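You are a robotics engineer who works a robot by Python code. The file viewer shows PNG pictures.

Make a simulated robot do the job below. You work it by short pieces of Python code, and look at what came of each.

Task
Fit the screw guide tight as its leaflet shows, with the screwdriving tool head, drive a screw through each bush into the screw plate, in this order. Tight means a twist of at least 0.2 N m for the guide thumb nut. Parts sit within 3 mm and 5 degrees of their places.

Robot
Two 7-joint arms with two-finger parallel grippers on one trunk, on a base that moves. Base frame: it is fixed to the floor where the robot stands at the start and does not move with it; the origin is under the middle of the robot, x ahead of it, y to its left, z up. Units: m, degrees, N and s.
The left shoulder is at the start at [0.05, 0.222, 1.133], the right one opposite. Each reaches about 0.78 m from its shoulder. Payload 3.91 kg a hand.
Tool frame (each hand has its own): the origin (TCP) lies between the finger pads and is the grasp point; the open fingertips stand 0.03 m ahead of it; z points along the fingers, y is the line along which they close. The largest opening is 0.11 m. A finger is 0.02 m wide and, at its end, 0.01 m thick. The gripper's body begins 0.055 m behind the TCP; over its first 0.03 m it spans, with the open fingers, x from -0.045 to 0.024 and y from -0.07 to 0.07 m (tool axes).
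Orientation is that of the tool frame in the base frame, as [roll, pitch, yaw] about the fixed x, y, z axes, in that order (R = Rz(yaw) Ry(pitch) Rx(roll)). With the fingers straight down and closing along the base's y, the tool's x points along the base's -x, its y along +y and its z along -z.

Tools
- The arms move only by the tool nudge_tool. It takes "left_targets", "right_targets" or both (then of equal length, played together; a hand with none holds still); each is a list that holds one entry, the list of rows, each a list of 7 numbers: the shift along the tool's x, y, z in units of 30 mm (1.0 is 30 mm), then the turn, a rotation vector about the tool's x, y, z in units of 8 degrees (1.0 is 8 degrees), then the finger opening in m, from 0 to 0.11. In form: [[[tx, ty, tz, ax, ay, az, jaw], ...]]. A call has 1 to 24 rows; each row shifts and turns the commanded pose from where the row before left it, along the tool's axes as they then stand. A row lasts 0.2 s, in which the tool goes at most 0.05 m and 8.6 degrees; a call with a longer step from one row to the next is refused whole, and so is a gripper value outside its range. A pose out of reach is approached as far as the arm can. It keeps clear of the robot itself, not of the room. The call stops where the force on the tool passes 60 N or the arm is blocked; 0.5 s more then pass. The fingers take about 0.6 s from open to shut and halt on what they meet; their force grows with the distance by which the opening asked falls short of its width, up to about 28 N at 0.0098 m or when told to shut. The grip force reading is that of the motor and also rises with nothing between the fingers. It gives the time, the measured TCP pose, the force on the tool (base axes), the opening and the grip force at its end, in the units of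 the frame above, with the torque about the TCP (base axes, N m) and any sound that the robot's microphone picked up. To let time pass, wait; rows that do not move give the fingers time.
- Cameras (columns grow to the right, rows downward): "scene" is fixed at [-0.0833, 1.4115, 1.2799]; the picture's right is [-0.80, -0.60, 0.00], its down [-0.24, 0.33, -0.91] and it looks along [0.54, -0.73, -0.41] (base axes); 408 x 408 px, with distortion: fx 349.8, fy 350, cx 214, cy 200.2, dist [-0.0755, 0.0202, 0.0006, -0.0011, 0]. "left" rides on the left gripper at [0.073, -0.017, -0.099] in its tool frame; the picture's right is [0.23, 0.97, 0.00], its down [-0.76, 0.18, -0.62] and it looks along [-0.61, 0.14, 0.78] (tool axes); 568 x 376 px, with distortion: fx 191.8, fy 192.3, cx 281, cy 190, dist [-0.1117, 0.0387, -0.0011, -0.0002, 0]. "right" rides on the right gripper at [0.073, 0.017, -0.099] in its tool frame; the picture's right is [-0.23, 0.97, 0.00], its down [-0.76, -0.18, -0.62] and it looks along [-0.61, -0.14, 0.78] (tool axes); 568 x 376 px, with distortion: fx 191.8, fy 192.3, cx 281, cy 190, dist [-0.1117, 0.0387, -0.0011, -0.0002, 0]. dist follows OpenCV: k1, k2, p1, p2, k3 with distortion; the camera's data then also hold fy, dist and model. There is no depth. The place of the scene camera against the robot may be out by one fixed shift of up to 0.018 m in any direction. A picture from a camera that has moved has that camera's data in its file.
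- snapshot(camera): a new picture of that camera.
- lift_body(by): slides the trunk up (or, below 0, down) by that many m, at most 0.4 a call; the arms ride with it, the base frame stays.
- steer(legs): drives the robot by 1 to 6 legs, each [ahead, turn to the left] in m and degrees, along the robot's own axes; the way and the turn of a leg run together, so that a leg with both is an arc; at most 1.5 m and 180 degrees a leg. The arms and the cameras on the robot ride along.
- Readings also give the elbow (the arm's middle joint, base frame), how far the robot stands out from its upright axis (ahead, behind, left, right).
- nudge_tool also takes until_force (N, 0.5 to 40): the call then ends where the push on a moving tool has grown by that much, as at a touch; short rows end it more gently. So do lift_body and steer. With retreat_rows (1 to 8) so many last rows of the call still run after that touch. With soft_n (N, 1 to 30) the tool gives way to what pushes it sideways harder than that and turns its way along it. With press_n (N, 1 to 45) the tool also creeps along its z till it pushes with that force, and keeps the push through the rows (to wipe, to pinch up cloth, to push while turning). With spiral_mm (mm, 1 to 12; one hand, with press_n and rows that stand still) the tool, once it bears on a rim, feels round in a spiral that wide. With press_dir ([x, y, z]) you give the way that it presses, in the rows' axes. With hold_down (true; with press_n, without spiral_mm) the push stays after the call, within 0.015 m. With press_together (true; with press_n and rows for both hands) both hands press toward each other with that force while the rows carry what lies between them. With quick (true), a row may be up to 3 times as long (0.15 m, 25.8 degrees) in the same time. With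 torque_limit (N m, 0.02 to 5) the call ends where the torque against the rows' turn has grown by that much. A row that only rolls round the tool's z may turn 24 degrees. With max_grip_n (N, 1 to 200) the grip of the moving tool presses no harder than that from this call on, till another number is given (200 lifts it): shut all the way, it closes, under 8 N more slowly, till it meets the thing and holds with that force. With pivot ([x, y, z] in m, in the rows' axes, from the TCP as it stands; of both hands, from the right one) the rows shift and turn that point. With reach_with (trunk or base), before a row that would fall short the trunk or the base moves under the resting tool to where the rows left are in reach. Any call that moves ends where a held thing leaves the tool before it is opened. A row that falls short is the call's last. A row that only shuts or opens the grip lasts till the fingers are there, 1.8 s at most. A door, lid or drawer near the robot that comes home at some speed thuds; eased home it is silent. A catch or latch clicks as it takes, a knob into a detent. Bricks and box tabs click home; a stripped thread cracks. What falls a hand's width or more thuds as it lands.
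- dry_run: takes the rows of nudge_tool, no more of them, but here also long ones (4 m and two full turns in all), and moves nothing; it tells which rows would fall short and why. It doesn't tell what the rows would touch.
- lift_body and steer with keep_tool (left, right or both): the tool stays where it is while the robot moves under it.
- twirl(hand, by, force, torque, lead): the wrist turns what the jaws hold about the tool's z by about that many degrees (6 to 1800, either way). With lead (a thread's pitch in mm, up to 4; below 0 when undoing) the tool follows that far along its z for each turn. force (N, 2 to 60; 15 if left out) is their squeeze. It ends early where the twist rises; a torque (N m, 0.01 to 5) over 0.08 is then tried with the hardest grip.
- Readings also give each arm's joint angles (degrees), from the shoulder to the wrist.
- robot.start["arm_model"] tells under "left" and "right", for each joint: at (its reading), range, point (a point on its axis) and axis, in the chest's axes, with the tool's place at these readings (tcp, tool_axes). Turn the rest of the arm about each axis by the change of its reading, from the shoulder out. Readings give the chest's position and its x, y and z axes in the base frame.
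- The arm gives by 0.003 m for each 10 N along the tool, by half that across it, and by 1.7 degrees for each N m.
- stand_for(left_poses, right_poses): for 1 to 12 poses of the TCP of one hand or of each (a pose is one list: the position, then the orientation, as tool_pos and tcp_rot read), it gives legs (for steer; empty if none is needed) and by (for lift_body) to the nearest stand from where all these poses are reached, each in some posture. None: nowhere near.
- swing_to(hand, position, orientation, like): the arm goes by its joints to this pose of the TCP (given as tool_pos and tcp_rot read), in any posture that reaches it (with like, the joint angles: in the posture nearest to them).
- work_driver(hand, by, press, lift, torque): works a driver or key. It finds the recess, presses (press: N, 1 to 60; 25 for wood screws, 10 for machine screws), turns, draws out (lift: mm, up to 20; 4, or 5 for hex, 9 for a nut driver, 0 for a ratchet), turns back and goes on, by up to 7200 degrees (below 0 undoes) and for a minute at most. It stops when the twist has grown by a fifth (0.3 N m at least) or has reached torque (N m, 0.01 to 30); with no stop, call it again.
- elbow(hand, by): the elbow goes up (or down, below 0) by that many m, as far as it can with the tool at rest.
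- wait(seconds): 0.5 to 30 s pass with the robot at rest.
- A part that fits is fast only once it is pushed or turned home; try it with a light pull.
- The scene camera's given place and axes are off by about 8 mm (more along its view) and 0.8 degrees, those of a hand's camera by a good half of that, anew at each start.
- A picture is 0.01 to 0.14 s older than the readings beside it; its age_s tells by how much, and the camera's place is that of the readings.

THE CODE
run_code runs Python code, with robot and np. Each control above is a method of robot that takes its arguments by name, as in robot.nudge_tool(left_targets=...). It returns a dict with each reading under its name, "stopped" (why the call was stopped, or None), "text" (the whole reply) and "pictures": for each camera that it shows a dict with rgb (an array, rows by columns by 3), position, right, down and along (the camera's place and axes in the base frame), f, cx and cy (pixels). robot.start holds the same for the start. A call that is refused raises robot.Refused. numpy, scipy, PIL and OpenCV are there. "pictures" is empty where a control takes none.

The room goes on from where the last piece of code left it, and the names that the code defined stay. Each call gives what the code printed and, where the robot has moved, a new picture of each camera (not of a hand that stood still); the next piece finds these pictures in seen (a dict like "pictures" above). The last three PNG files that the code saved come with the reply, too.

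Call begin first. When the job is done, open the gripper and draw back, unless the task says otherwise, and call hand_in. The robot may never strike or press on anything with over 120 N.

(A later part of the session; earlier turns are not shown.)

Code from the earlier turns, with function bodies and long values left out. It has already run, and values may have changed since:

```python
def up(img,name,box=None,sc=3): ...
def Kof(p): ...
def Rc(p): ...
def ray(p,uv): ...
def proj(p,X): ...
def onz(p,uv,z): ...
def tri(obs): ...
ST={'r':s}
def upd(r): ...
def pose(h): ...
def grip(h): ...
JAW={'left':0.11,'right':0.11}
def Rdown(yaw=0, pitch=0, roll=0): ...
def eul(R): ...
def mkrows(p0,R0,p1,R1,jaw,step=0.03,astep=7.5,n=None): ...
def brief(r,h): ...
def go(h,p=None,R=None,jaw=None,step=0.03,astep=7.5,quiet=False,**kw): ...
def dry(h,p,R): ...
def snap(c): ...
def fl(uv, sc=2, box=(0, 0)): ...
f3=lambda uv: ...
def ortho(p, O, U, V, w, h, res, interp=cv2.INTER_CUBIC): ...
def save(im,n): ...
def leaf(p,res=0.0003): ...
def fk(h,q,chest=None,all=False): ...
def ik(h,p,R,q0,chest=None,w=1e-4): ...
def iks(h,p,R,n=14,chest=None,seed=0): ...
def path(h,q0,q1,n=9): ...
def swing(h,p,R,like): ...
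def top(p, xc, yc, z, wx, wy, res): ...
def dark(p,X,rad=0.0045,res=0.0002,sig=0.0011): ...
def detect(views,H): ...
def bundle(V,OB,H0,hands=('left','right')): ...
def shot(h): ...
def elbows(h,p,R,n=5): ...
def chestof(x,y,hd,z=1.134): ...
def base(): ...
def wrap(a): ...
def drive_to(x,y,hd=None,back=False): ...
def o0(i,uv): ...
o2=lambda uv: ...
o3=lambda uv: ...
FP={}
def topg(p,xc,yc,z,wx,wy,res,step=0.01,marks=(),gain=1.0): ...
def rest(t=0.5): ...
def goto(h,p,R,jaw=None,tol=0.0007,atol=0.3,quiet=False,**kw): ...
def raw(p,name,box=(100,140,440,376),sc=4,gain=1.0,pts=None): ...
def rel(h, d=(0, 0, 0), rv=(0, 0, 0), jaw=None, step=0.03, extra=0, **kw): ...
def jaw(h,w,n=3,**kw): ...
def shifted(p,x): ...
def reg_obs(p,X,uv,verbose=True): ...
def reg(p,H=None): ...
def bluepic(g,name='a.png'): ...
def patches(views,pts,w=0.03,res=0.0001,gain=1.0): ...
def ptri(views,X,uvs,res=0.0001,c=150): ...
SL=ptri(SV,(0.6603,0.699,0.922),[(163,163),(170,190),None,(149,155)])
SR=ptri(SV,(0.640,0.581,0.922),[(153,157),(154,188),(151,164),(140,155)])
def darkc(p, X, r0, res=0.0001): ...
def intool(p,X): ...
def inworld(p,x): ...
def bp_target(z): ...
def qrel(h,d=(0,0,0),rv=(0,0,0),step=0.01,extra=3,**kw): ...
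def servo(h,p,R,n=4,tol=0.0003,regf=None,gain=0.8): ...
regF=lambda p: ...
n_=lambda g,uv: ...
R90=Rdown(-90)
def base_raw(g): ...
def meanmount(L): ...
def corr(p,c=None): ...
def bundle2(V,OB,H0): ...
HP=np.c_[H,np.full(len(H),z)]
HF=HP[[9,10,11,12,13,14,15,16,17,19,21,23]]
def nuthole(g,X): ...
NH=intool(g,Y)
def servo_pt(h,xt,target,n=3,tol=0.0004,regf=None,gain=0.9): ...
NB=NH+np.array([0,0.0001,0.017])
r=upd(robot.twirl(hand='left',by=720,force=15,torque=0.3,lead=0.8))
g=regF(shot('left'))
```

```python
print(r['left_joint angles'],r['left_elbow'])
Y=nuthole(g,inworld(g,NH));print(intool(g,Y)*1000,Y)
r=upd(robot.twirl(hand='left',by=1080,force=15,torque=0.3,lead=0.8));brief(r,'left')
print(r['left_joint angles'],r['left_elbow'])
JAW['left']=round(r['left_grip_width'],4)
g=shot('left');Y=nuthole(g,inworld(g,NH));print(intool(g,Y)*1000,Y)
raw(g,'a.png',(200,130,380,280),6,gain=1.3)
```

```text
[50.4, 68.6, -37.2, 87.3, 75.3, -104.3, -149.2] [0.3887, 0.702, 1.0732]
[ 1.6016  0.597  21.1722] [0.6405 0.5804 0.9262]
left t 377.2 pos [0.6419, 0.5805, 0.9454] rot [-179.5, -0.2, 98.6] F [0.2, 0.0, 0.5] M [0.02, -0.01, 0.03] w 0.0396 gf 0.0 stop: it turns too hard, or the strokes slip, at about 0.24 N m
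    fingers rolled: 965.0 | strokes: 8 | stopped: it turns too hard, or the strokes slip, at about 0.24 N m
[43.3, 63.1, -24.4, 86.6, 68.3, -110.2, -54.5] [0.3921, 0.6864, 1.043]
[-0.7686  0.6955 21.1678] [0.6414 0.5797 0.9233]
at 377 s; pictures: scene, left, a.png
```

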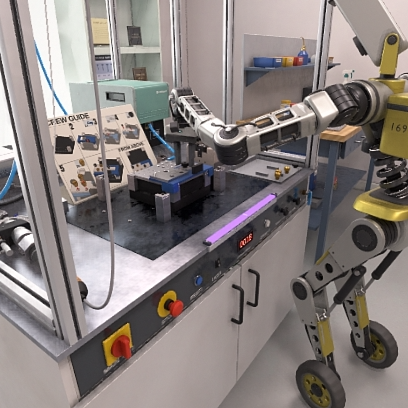

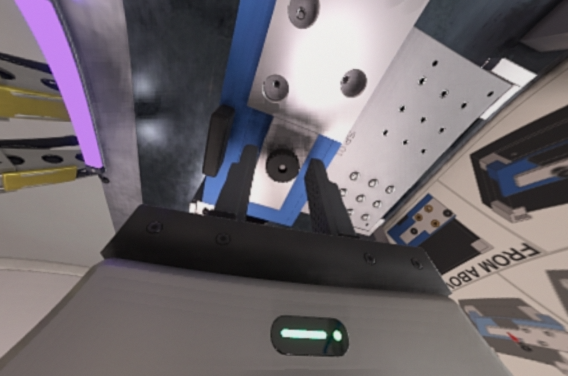

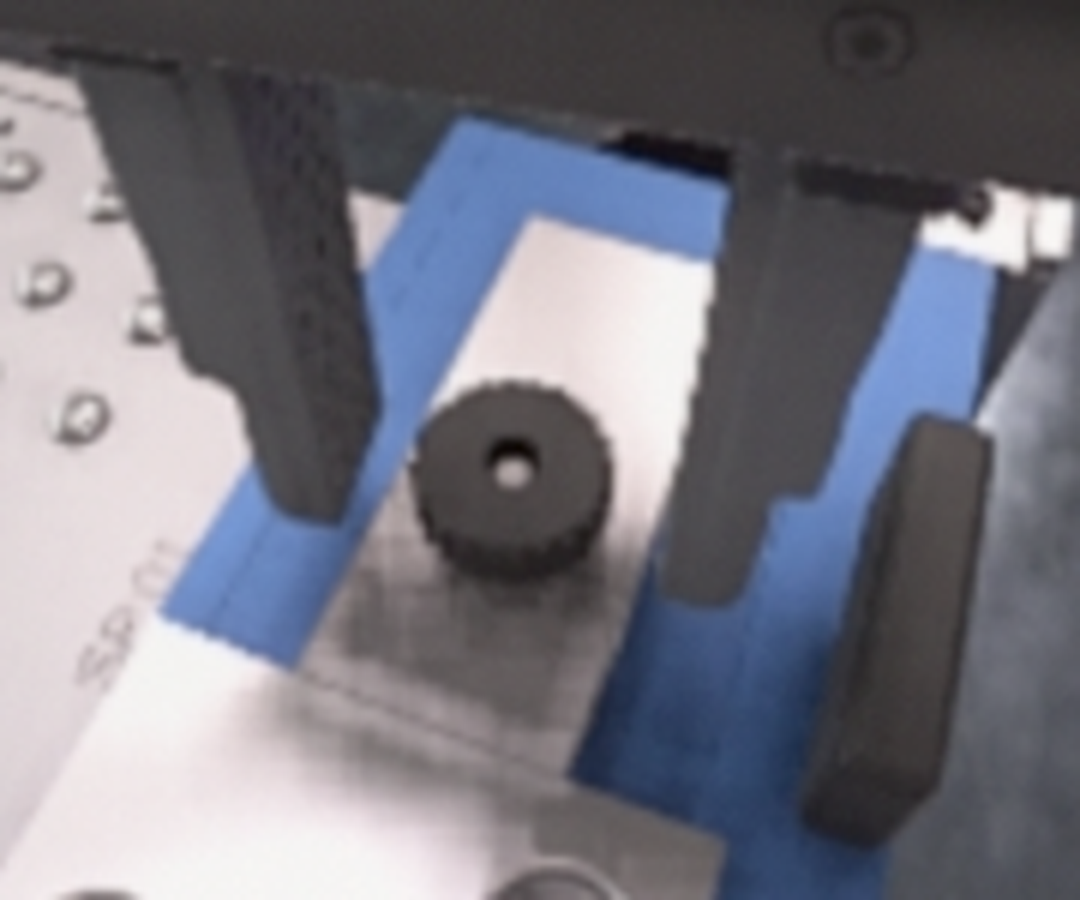

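```python
g=regF(g);save(topg(g,0.635,0.615,0.908,0.13,0.23,0.00018,marks=list(HP[[0,2,7]])+[SL,SR]),'a.png')
Y=nuthole(g,np.r_[SR[:2],0.9237]);print(Y,g['tp'])
e=SR-inworld(g,NH);print(e)
qrel('left',(e[0],e[1],-0.001))
r=jaw('left',0.0,4,max_grip_n=200)
def twist(h,deg,n=4,**kw):
    r=upd(robot.nudge_tool(**{h+'_targets':[[[0,0,0,0,0,deg/8/n,JAW[h]]]*n+[[0,0,0,0,0,0,JAW[h]]]*4]},**kw))
    print('yaw',r[h+'_tcp_rot'],'F',r[h+'_force'],'M',r[h+'_moment'],r['stopped']);return r
for i in range(5): r=twist('left',4)
```

```text
reg n 11 shift mm [-1.0138 -0.6175  0.2345] deg [ 0.046  -0.0122  0.0002] rms px 0.11
[0.6404 0.5792 0.9237] [0.6398 0.5797 0.9447]
[-0.0001  0.0004 -0.0034]
left t 379.7 pos [0.6409, 0.5801, 0.9437] rot [-179.5, -0.2, 98.6] F [0.7, -0.5, -0.1] M [-0.03, 0.01, 0.02] w 0.0242 gf 28.2 stop: None
    left joints allow a turn about the tool's z of: [120.0, -230.0]
yaw [-179.7, -0.4, 95.0] F [1.4, -1.6, -1.5] M [0.03, -0.03, 0.21] None
yaw [-179.5, -0.2, 91.3] F [0.6, -1.5, -0.1] M [0.0, 0.01, 0.25] None
yaw [-179.7, -0.3, 87.0] F [-1.8, -0.4, -0.2] M [-0.05, -0.11, 0.18] None
yaw [-179.4, -0.3, 83.1] F [0.4, 0.3, -0.6] M [0.02, 0.02, 0.18] None
yaw [-179.3, -0.3, 79.0] F [0.9, 2.5, 2.8] M [0.11, -0.1, 0.21] None
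at 388 s; pictures: scene, left, a.png
```

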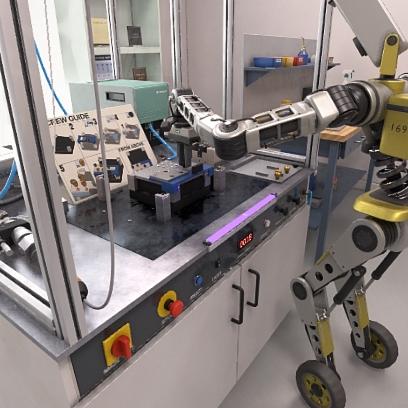

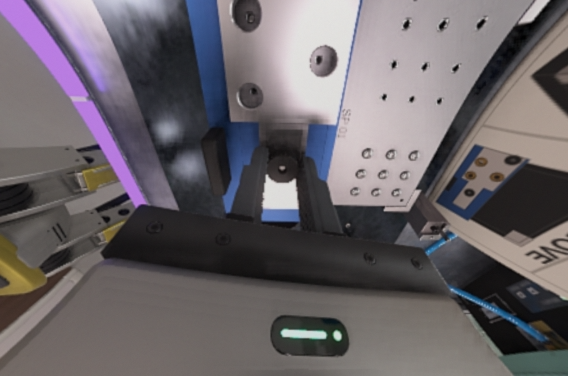

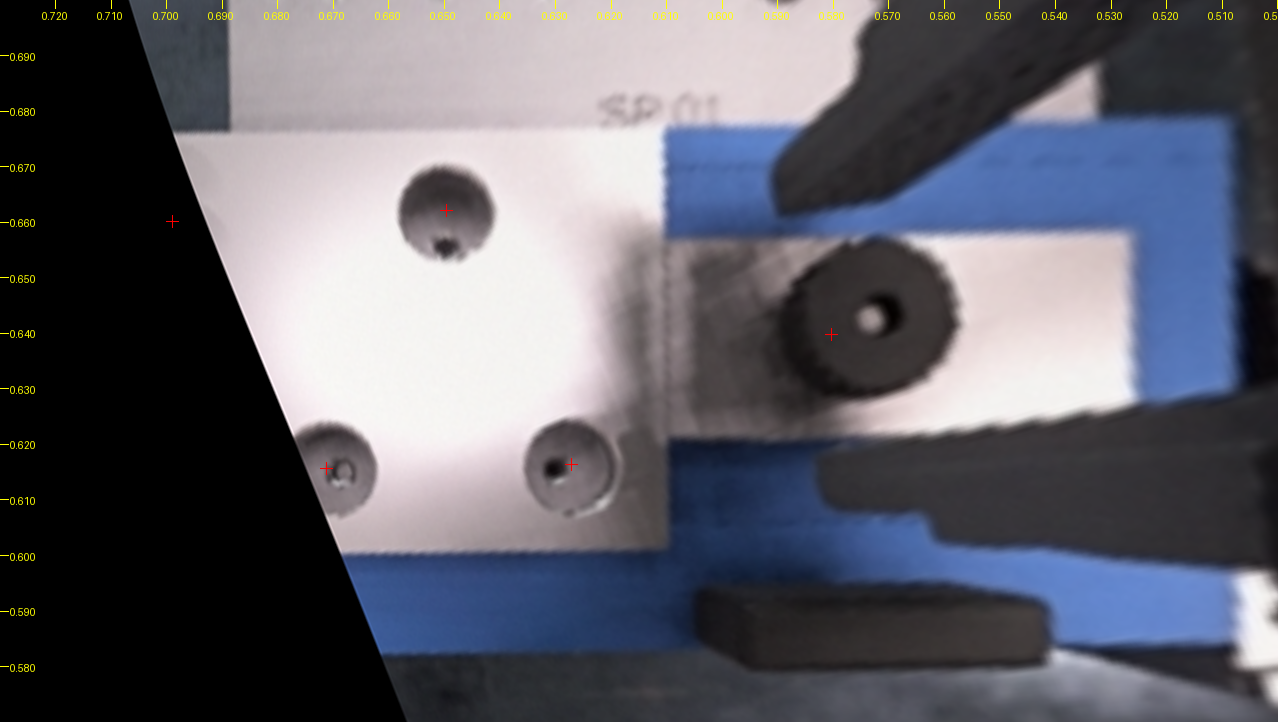

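```python
g=regF(shot('left'));save(topg(g,0.635,0.615,0.908,0.13,0.23,0.00018,marks=list(HP[[0,2,7]])+[SL,SR]),'a.png')
for i in range(3):
    r=rest(1.0);print(r['left_force'],r['left_moment'])
save(topg(g,SR[0],SR[1],0.9237,0.04,0.04,0.00005,gain=1.8),'b.png')
NA=g
```

```text
reg n 6 shift mm [-0.1868 -0.0976  0.0745] deg [ 0.009  -0.0069  0.0352] rms px 0.13
[1.6, 3.4, 2.6] [0.13, -0.04, 0.1]
[0.4, 2.8, 2.3] [0.12, 0.04, 0.07]
[0.9, 0.8, 2.0] [0.11, 0.1, 0.05]
at 391 s; pictures: scene, a.png, b.png
```

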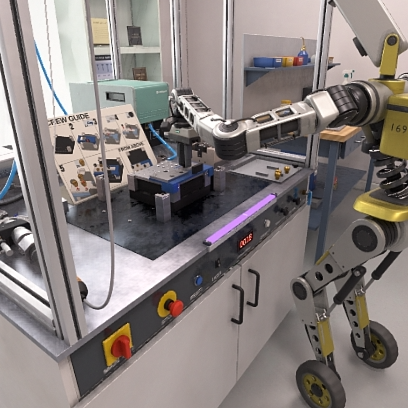

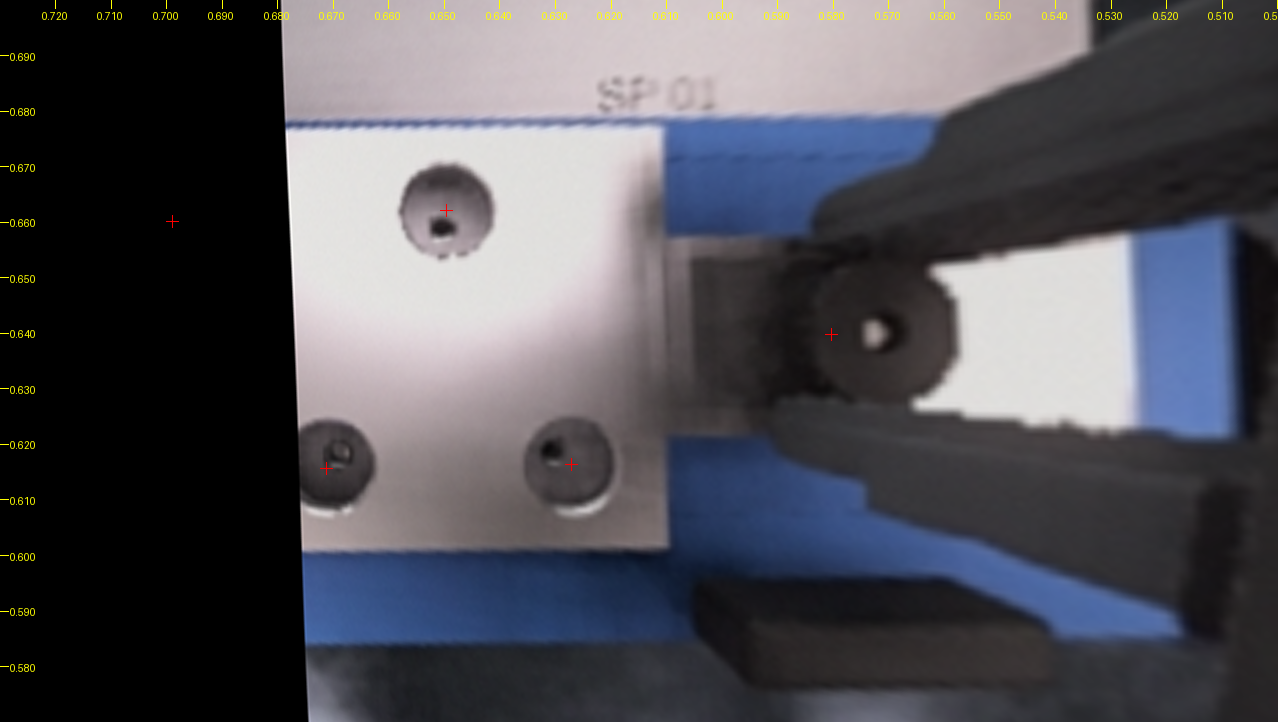

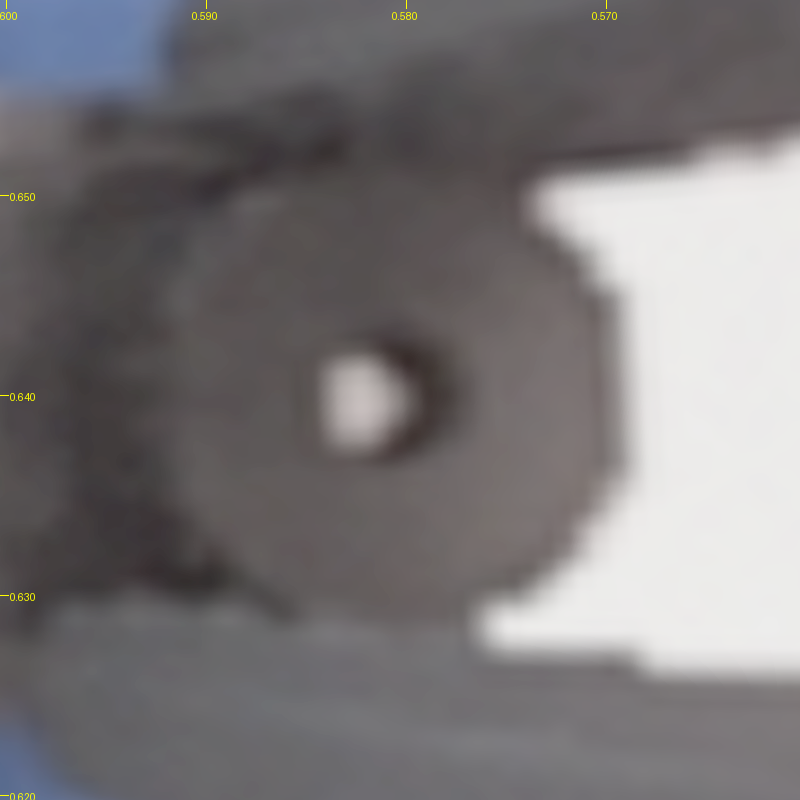

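```python
def tw2(h,deg,n,lim,**kw):
    y0=ST['r'][h+'_tcp_rot'][2]
    r=upd(robot.nudge_tool(**{h+'_targets':[[[0,0,0,0,0,deg/8/n,JAW[h]]]*n]},torque_limit=lim,**kw))
    print('turned',round(wrap(y0-r[h+'_tcp_rot'][2]),1),'F',r[h+'_force'],'M',r[h+'_moment'],r['stopped']);return r
r=tw2('left',48,12,0.3)
print(r['text'])
```

```text
turned 9.1 F [1.4, -0.7, 0.2] M [-0.03, 0.05, -0.06] stopped in row 3 (left hand): the torque grew by the amount asked; the commanded pose is now the measured one
t: 392.5
left_tool_pos: [0.6405, 0.58, 0.9436]
left_tcp_rot: [-179.6, -0.3, 69.7]
left_force: [1.4, -0.7, 0.2]
left_moment: [-0.03, 0.05, -0.06]
left_grip_width: 0.0243
left_gripper_force: 27.8
left_joint angles: [47.7, 66.6, -32.7, 87.0, 72.7, -106.5, -81.9]
left_elbow: [0.3862, 0.6958, 1.0599]
right_tool_pos: [0.1278, -0.1799, 0.9789]
right_tcp_rot: [179.9, -0.1, 131.9]
right_force: [-0.5, -1.2, -0.5]
right_moment: [0.0, 0.01, 0.02]
right_grip_width: 0.1101
right_gripper_force: 0.0
right_joint angles: [96.5, 121.7, -85.2, 138.6, -84.3, 99.4, -133.1]
right_elbow: [-0.1552, -0.1534, 1.1201]
left joints allow a turn about the tool's z of: [90.0, -250.0]
trunk travel left (down, up): [-0.376, 0.106]
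robot x, y, heading: [0.0832, 0.2763, -18.7]
stands out: [0.49, 0.293, 0.563, 0.543]
chest position: [0.0834, 0.2794, 1.1339]
chest axes: [[0.948, -0.3184, 0.0], [0.3184, 0.948, 0.0], [0.0, 0.0, 1.0]]
stopped in row 3 (left hand): the torque grew by the amount asked; the commanded pose is now the measured one
at 393 s; pictures: scene, left
```

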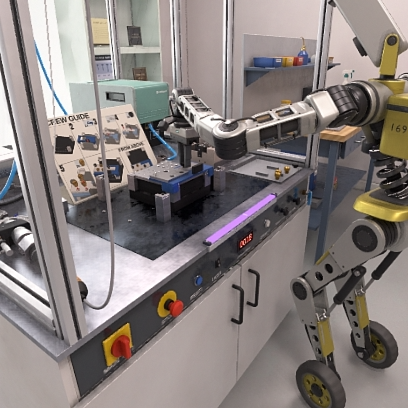

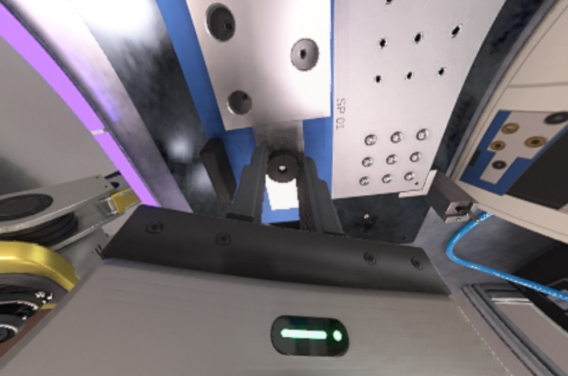

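```python
r=tw2('left',40,12,0.5)
r=tw2('left',12,4,0.3)
g=shot('left');print(intool(g,np.r_[SR[:2],0.9237])*1000)
raw(g,'a.png',(230,150,340,250),9,gain=1.5)
```

```text
turned 39.2 F [3.5, -1.4, -0.4] M [0.02, -0.1, 0.35] None
turned 11.9 F [2.4, -2.4, 0.2] M [-0.01, -0.07, 0.23] None
[-0.4381 -0.1311 20.3919]
at 397 s; pictures: scene, left, a.png
```

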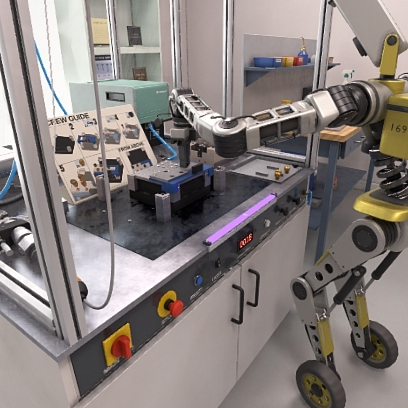

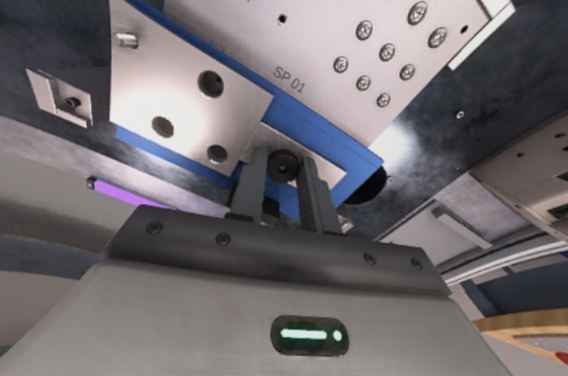

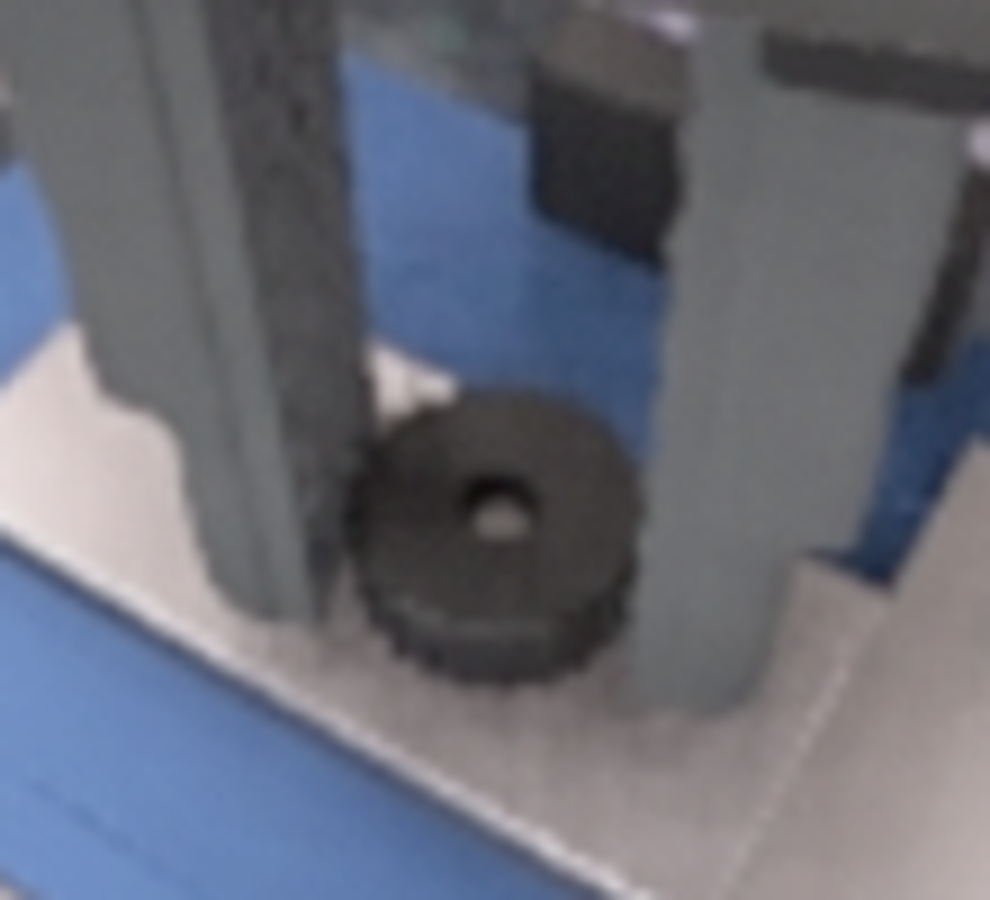

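```python
r=jaw('left',0.04,3)
r=qrel('left',(0,0,0.045),step=0.012,extra=0)
r=go('left',(0.60,0.52,0.995),R90,quiet=True)
print(ST['r']['left_elbow'])
r=upd(robot.elbow(hand='left',by=0.07));print(r['left_joint angles'],r['left_elbow'])
r=go('left',(0.48,0.20,0.97),R90,quiet=True)
RP=Rdown(-90,18)
N2c=np.array((0.4600,0.0765,0.8197))
pg=N2c-RP@np.array([0,0,0.024])
r=go('left',pg+np.array([0,0.012,0.035]),RP,step=0.015,until_force=6);rest()
g=shot('left');Y=nuthole(g,(0.46,0.0765,0.8237));print(Y,g['tp'],r['left_joint angles'],r['left_elbow'])
raw(g,'a.png',(150,120,420,330),5,gain=1.3)
```

```text
left t 398.1 pos [0.6396, 0.5814, 0.944] rot [-179.3, 0.5, 17.9] F [0.1, 0.1, -0.4] M [0.0, 0.03, 0.04] w 0.04 gf 0.1 stop: None
    left joints allow a turn about the tool's z of: [40.0, -310.0]
[0.392, 0.6987, 1.0915]
[98.5, 74.2, -91.9, 101.1, 93.1, -95.5, -44.3] [0.3873, 0.7093, 1.1603]
left t 412.5 pos [0.4622, 0.0969, 0.8753] rot [180.0, 17.9, 89.6] F [-0.1, 0.3, -0.1] M [0.0, 0.02, 0.02] w 0.04 gf 0.1 stop: None
    left joints allow a turn about the tool's z of: [180.0, -200.0]
[0.4599 0.0715 0.8237] [0.4615 0.0965 0.8753] [81.4, 15.8, -94.4, 96.8, 77.6, -66.8, 10.8] [0.4946, 0.4431, 1.0885]
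at 413 s; pictures: scene, left, a.png
```

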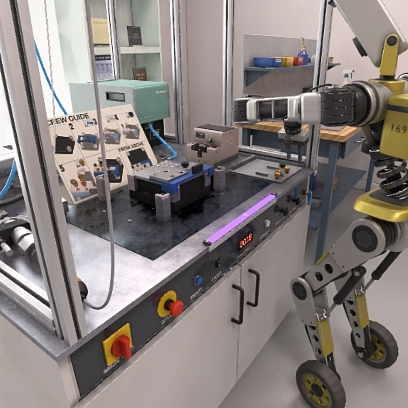

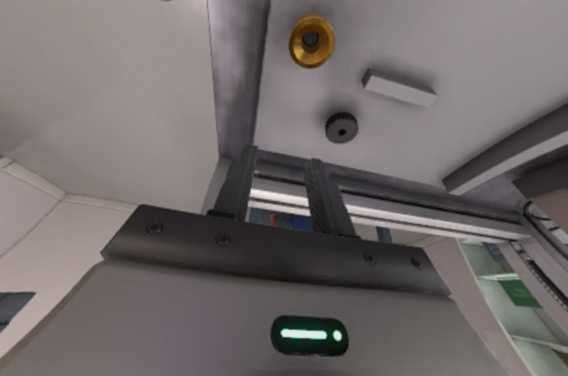

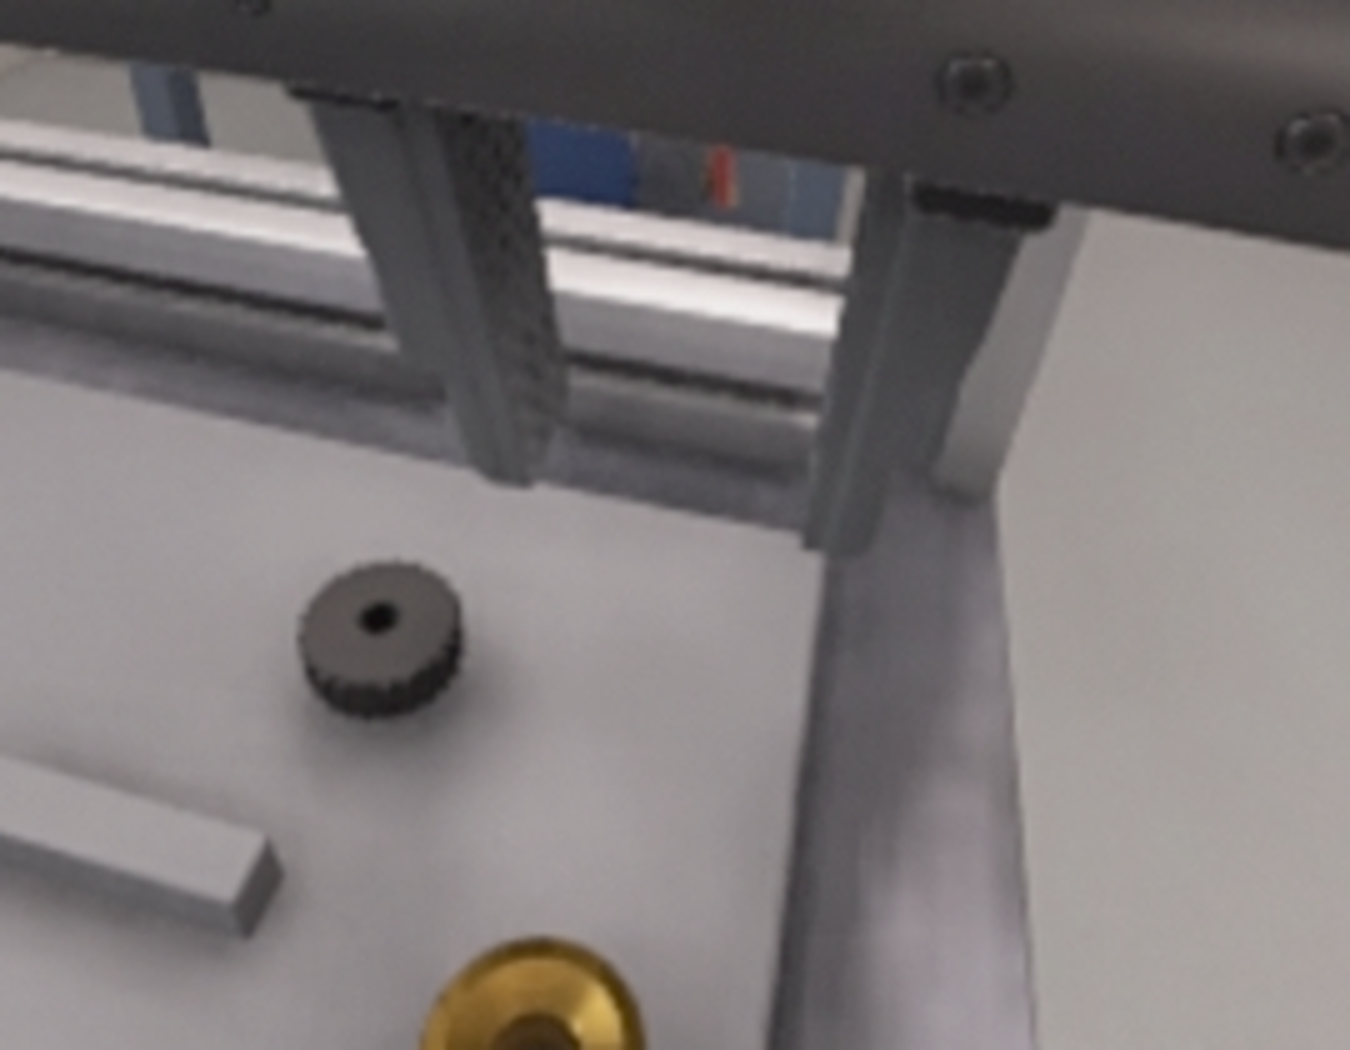

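```python
Y=onz(g,fl((378,617),5,(150,120)),0.8237);print(Y)
r=qrel('left',(0,0.025,0.01),extra=0)
r=go('left',(Y[0],Y[1]+0.0,0.875),R90,step=0.015,quiet=True);rest()
g=shot('left');Y=nuthole(g,Y);print(Y,g['tp'])
raw(g,'a.png',(150,120,420,376),4,gain=1.3,pts=[Y,FP['bush3'],FP['bush2']])
```

```text
[0.5033 0.1117 0.8237]
[0.5035 0.1116 0.8237] [0.5019 0.1124 0.8753]
at 416 s; pictures: scene, left, a.png
```

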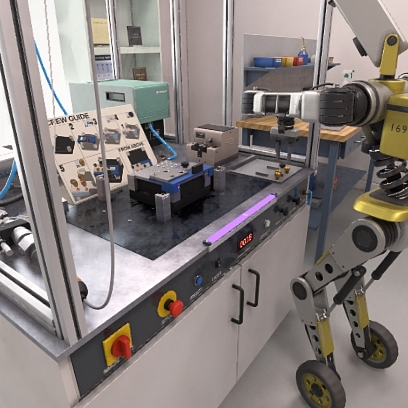

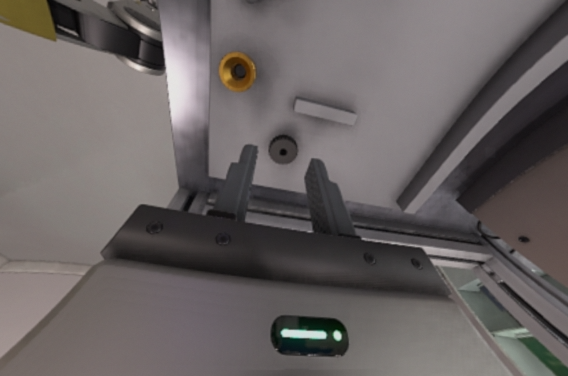

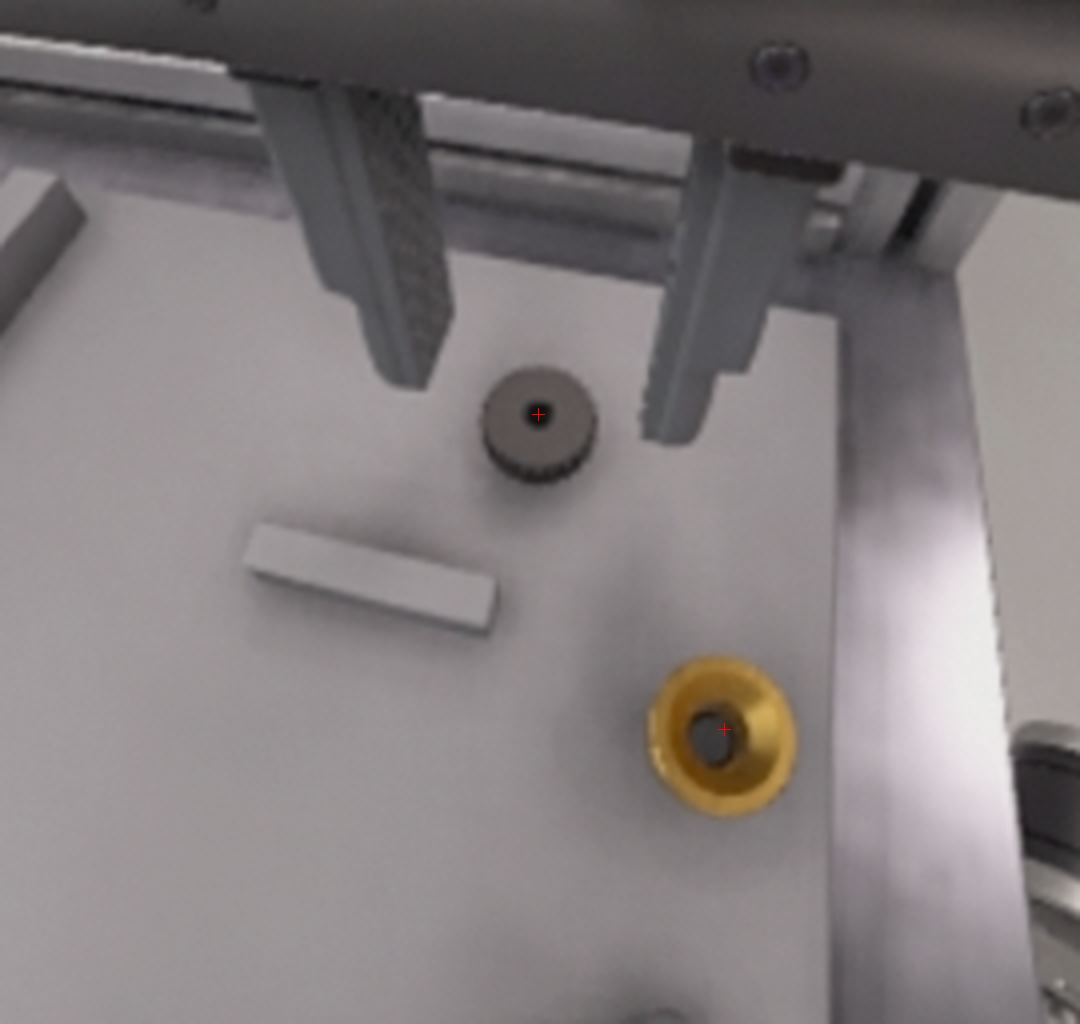

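```python
e=Y-inworld(g,(0.0002,0,intool(g,Y)[2]))
r=qrel('left',(e[0],e[1],0.856-g['tp'][2]),step=0.006)
g=shot('left');Y=nuthole(g,Y);print(intool(g,Y)*1000)
e=Y-inworld(g,(0.0002,0,intool(g,Y)[2]))
r=qrel('left',(e[0]*0.8,e[1]*0.8,0.8447-g['tp'][2]),step=0.003)
g=shot('left');Y=nuthole(g,Y);print(intool(g,Y)*1000)
if np.abs(intool(g,Y)[:2]).max()>0.0007:
    e=Y-inworld(g,(0.0002,0,intool(g,Y)[2]));r=qrel('left',(e[0],e[1],0))
r=jaw('left',0.0,4)
g=shot('left');Y=nuthole(g,Y);NH=intool(g,Y);print(NH*1000)
r=qrel('left',(0,0,0.03),step=0.005)
r=go('left',(0.51,0.18,0.99),R90,quiet=True,step=0.02)
RL=Rdown(-60)
r=go('left',(SL[0],SL[1],0.99),RL,quiet=True,step=0.025)
r=go('left',(SL[0],SL[1],0.964),RL,step=0.01);rest()
print(r['left_joint angles'],r['left_elbow'])
NB=NH+np.array([0,0.0001,0.016])
g=regF(shot('left'));print(inworld(g,NB)-SL,intool(g,nuthole(g,inworld(g,NH)))*1000)
raw(g,'a.png',(100,140,400,376),4,gain=1.2,pts=[SL])
```

```text
[ 1.9787 -1.6829 31.2008]
[-0.6623 -1.0539 21.7476]
left t 420.7 pos [0.5053, 0.113, 0.8447] rot [180.0, 0.0, 90.1] F [-0.4, -0.2, 0.6] M [-0.01, 0.02, -0.04] w 0.0246 gf 28.4 stop: None
    left joints allow a turn about the tool's z of: [170.0, -170.0]
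[-0.0932  0.3025 21.5764]
left t 430.6 pos [0.6625, 0.6994, 0.9638] rot [-179.8, 0.1, 120.1] F [1.1, -1.3, -0.2] M [0.03, 0.0, -0.02] w 0.0246 gf 27.7 stop: None
    left joints allow a turn about the tool's z of: [120.0, -220.0]
[91.2, 77.1, -88.0, 65.9, 89.1, -93.0, -52.7] [0.377, 0.7147, 1.1414]
reg n 4 shift mm [-1.3298  0.4397 -0.4617] deg [0.0054 0.0286 0.0112] rms px 0.07
[0.0013 0.0005 0.0072] [-0.0847  0.2661 21.5765]
at 431 s; pictures: scene, left, a.png
```

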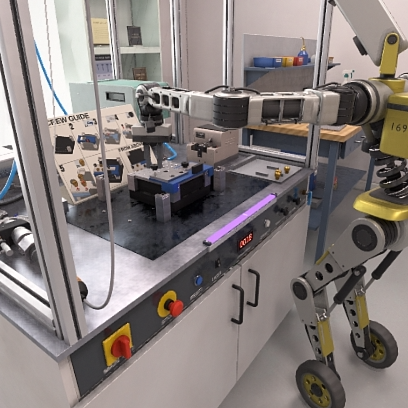

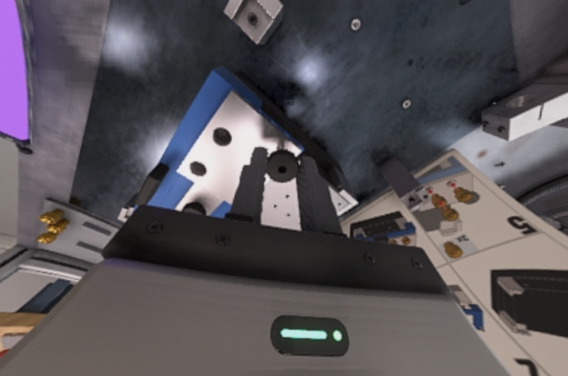

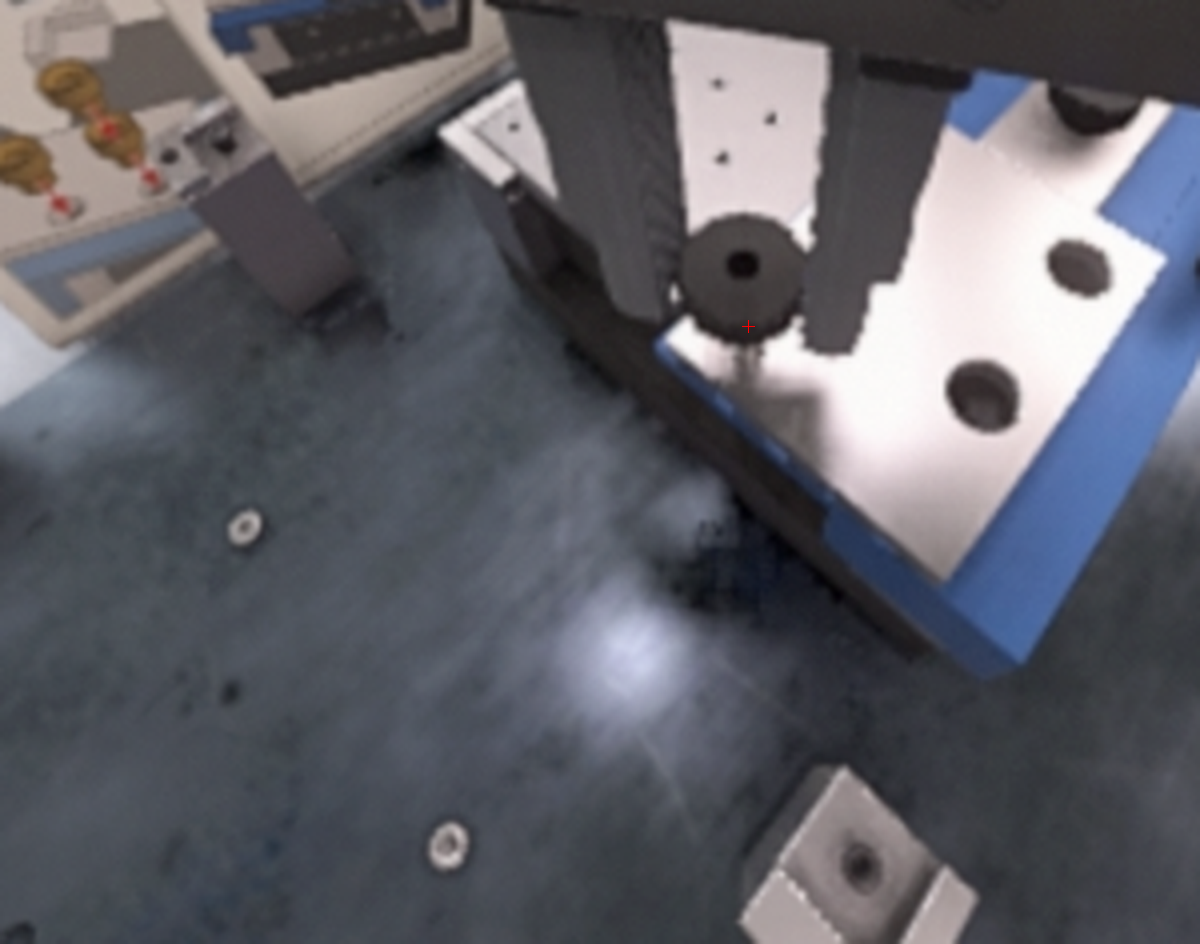

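```python
RL=Rdown(60)
r=go('left',(SL[0]+0.0008,SL[1]+0.0003,0.963),RL);rest()
g=regF(shot('left'));print(inworld(g,NB)-SL)
raw(g,'a.png',(100,140,400,376),4,gain=1.2,pts=[SL,np.r_[SL[:2],0.908]]+[np.r_[HP[j][:2],0.908] for j in (0,2,7)]+list(HF))
```

```text
left t 436.4 pos [0.6621, 0.7011, 0.963] rot [179.7, -0.1, -120.3] F [-1.0, 0.1, -0.3] M [0.03, -0.02, 0.03] w 0.0246 gf 27.8 stop: None
    left joints allow a turn about the tool's z of: [240.0, -100.0]
reg n 11 shift mm [-0.281  -0.0103 -0.2743] deg [-0.0141  0.0186  0.0163] rms px 0.11
[0.0017 0.0015 0.005 ]
at 437 s; pictures: scene, left, a.png
```

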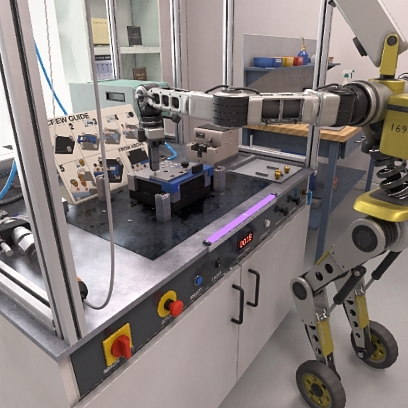

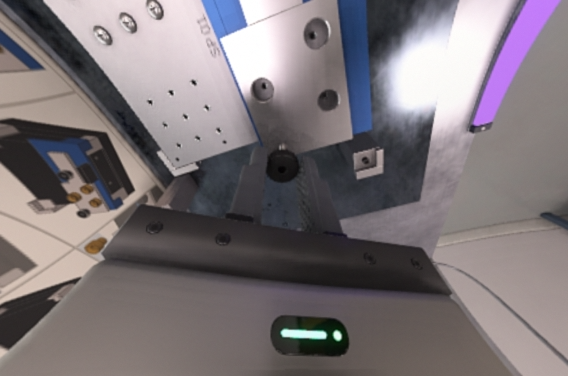

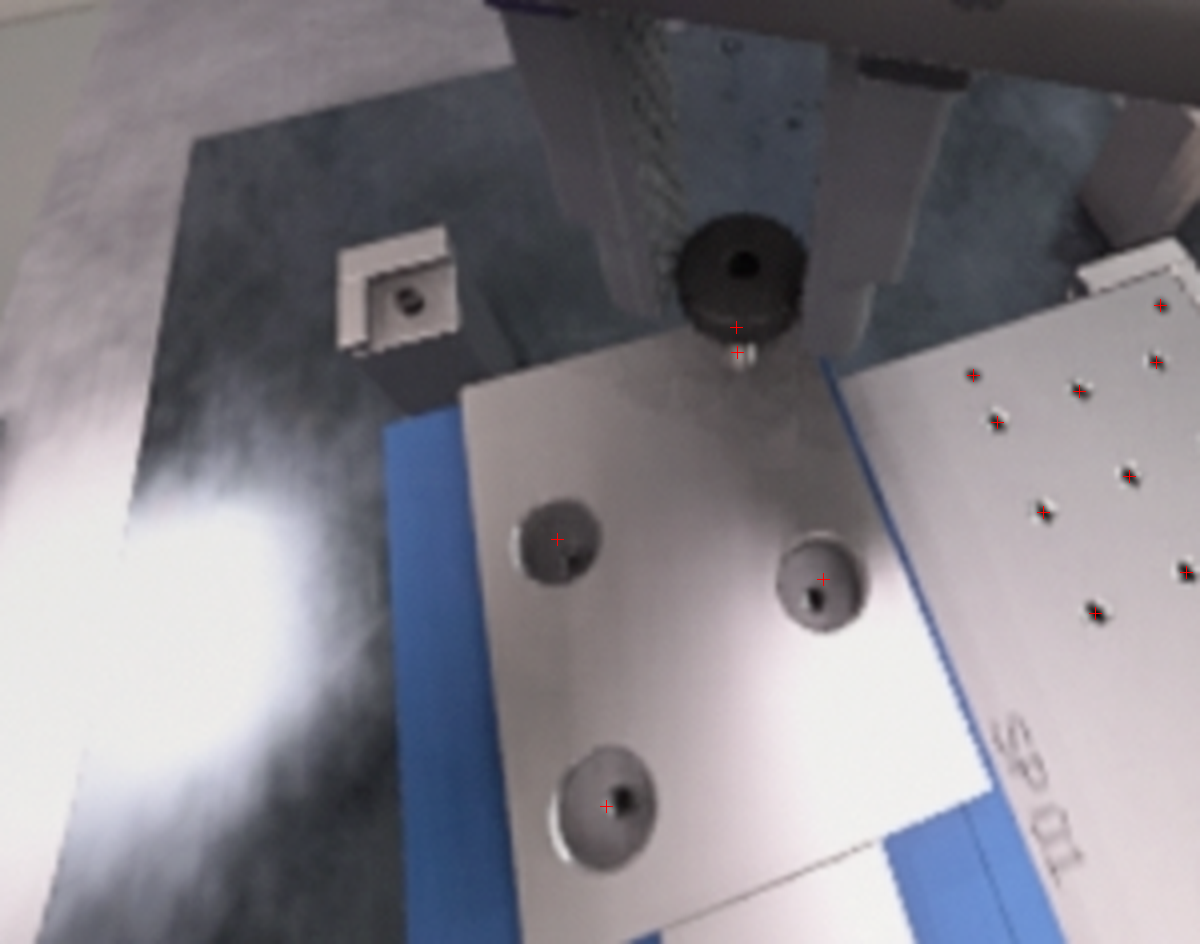

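```python
g=servo_pt('left',NB,SL+np.array([0.0002,0,0]),n=4)
r=rel('left',(0,0,-0.018),step=0.001,until_force=3)
rest();g=regF(shot('left'));print(g['tp'],inworld(g,NB)-SL)
raw(g,'a.png',(230,150,340,250),9,gain=1.3)
```

```text
reg n 11 shift mm [-0.2754 -0.0126 -0.2829] deg [-0.0143  0.0191  0.0164] rms px 0.11
  err mm [-1.5245 -1.5051] z 0.925
reg n 11 shift mm [ 0.4528 -0.3167  0.4737] deg [-0.0169 -0.0066  0.0143] rms px 0.16
  err mm [ 1.1934 -0.0182] z 0.925
reg n 11 shift mm [ 0.3778 -0.3486  0.7414] deg [-0.0263 -0.0081  0.0314] rms px 0.16
  err mm [1.212 0.019] z 0.9252
reg n 11 shift mm [0.0421 0.5759 0.0916] deg [-0.0138  0.003   0.0841] rms px 0.17
  err mm [-0.4869  0.5086] z 0.9259
reg n 11 shift mm [-0.0678  0.3796  0.3966] deg [-0.0234  0.005   0.0731] rms px 0.17
  err mm [-0.4377  0.7149] z 0.9263
left t 442.8 pos [0.6599, 0.6974, 0.9561] rot [179.6, -0.1, -120.3] F [-0.5, -1.0, -0.8] M [-0.03, 0.0, 0.04] w 0.0246 gf 28.0 stop: stopped in row 9 (left hand): the force on the tool changed by as much as was asked; the commanded pose now lies on the row's line, as far along as the tool got
    left joints allow a turn about the tool's z of: [240.0, -100.0] | stopped in row 9 (left hand): the force on the tool changed by as much as was asked; the commanded pose now lies on the row's line, as far along as the tool got
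reg n 11 shift mm [1.1208 0.498  0.2144] deg [-0.0041 -0.0032  0.0145] rms px 0.11
[0.6614 0.6988 0.9567] [ 0.0006  0.0002 -0.0009]
at 443 s; pictures: scene, left, a.png
```

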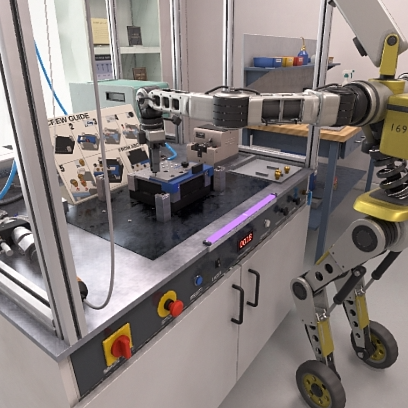

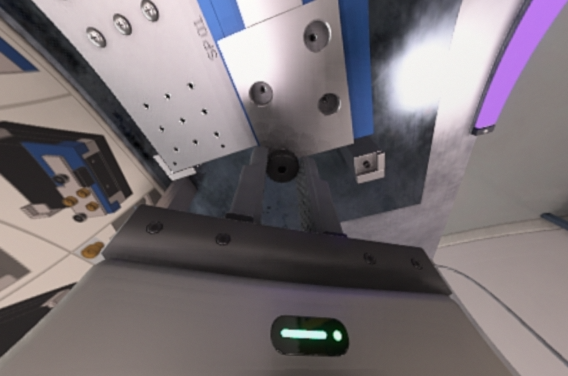

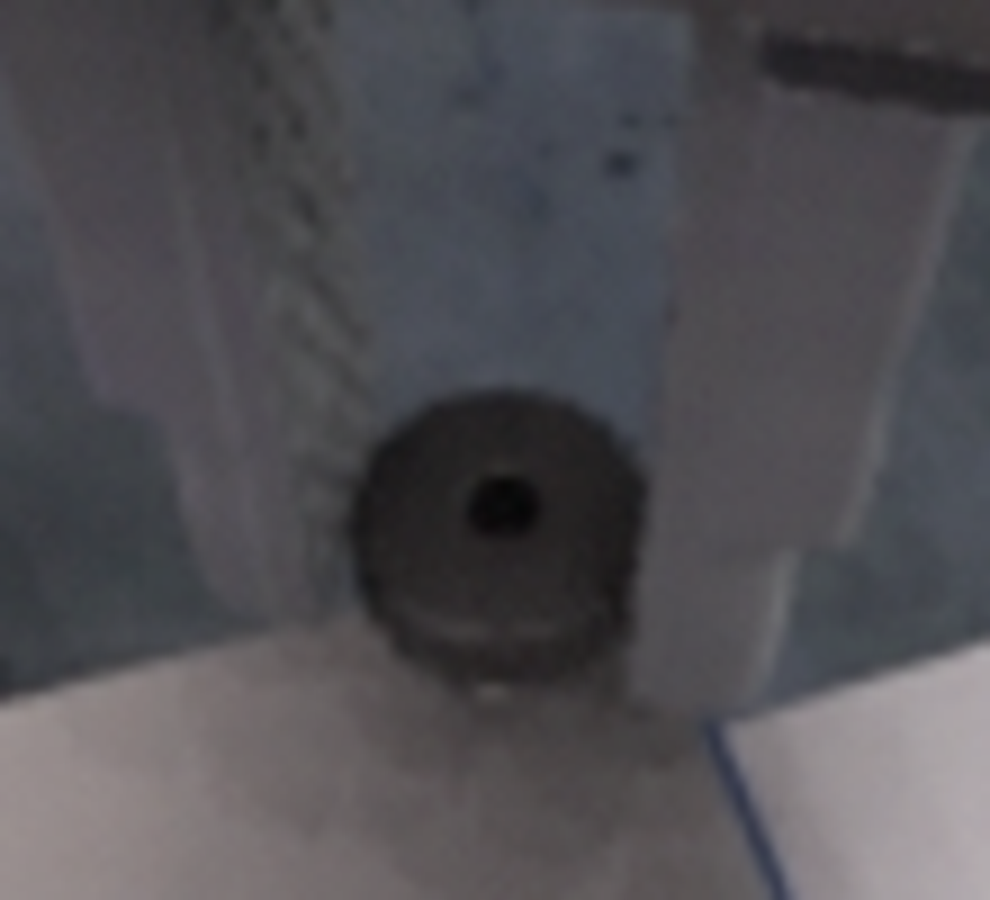

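```python
r=upd(robot.nudge_tool(left_targets=[[[0,0,0,0,0,0,0.0]]*6],press_n=5,spiral_mm=2));brief(r,'left')
rest();g=regF(shot('left'));print(g['tp'],inworld(g,NB)-SL,intool(g,nuthole(g,inworld(g,NH)))*1000)
raw(g,'a.png',(230,150,340,250),9,gain=1.5)
```

```text
left t 446.4 pos [0.6594, 0.6984, 0.949] rot [179.7, -0.4, -120.3] F [-0.1, -1.5, -0.4] M [0.04, 0.06, 0.0] w 0.0246 gf 27.8 stop: stopped in row 6 (left hand): it sank and bears again, or is held from two sides; the commanded pose is now the measured one
    left joints allow a turn about the tool's z of: [240.0, -100.0] | the left tool went since the first touch: [-0.0007, -0.0003, -0.0065] | stopped in row 6 (left hand): it sank and bears again, or is held from two sides; the commanded pose is now the measured one
reg n 10 shift mm [ 0.886  -0.3198  0.1052] deg [-0.0074  0.0055  0.0228] rms px 0.12
[0.6606 0.6984 0.9496] [-0.0002 -0.0003 -0.008 ] [-0.3667  0.1656 21.5741]
at 447 s; pictures: scene, left, a.png
```

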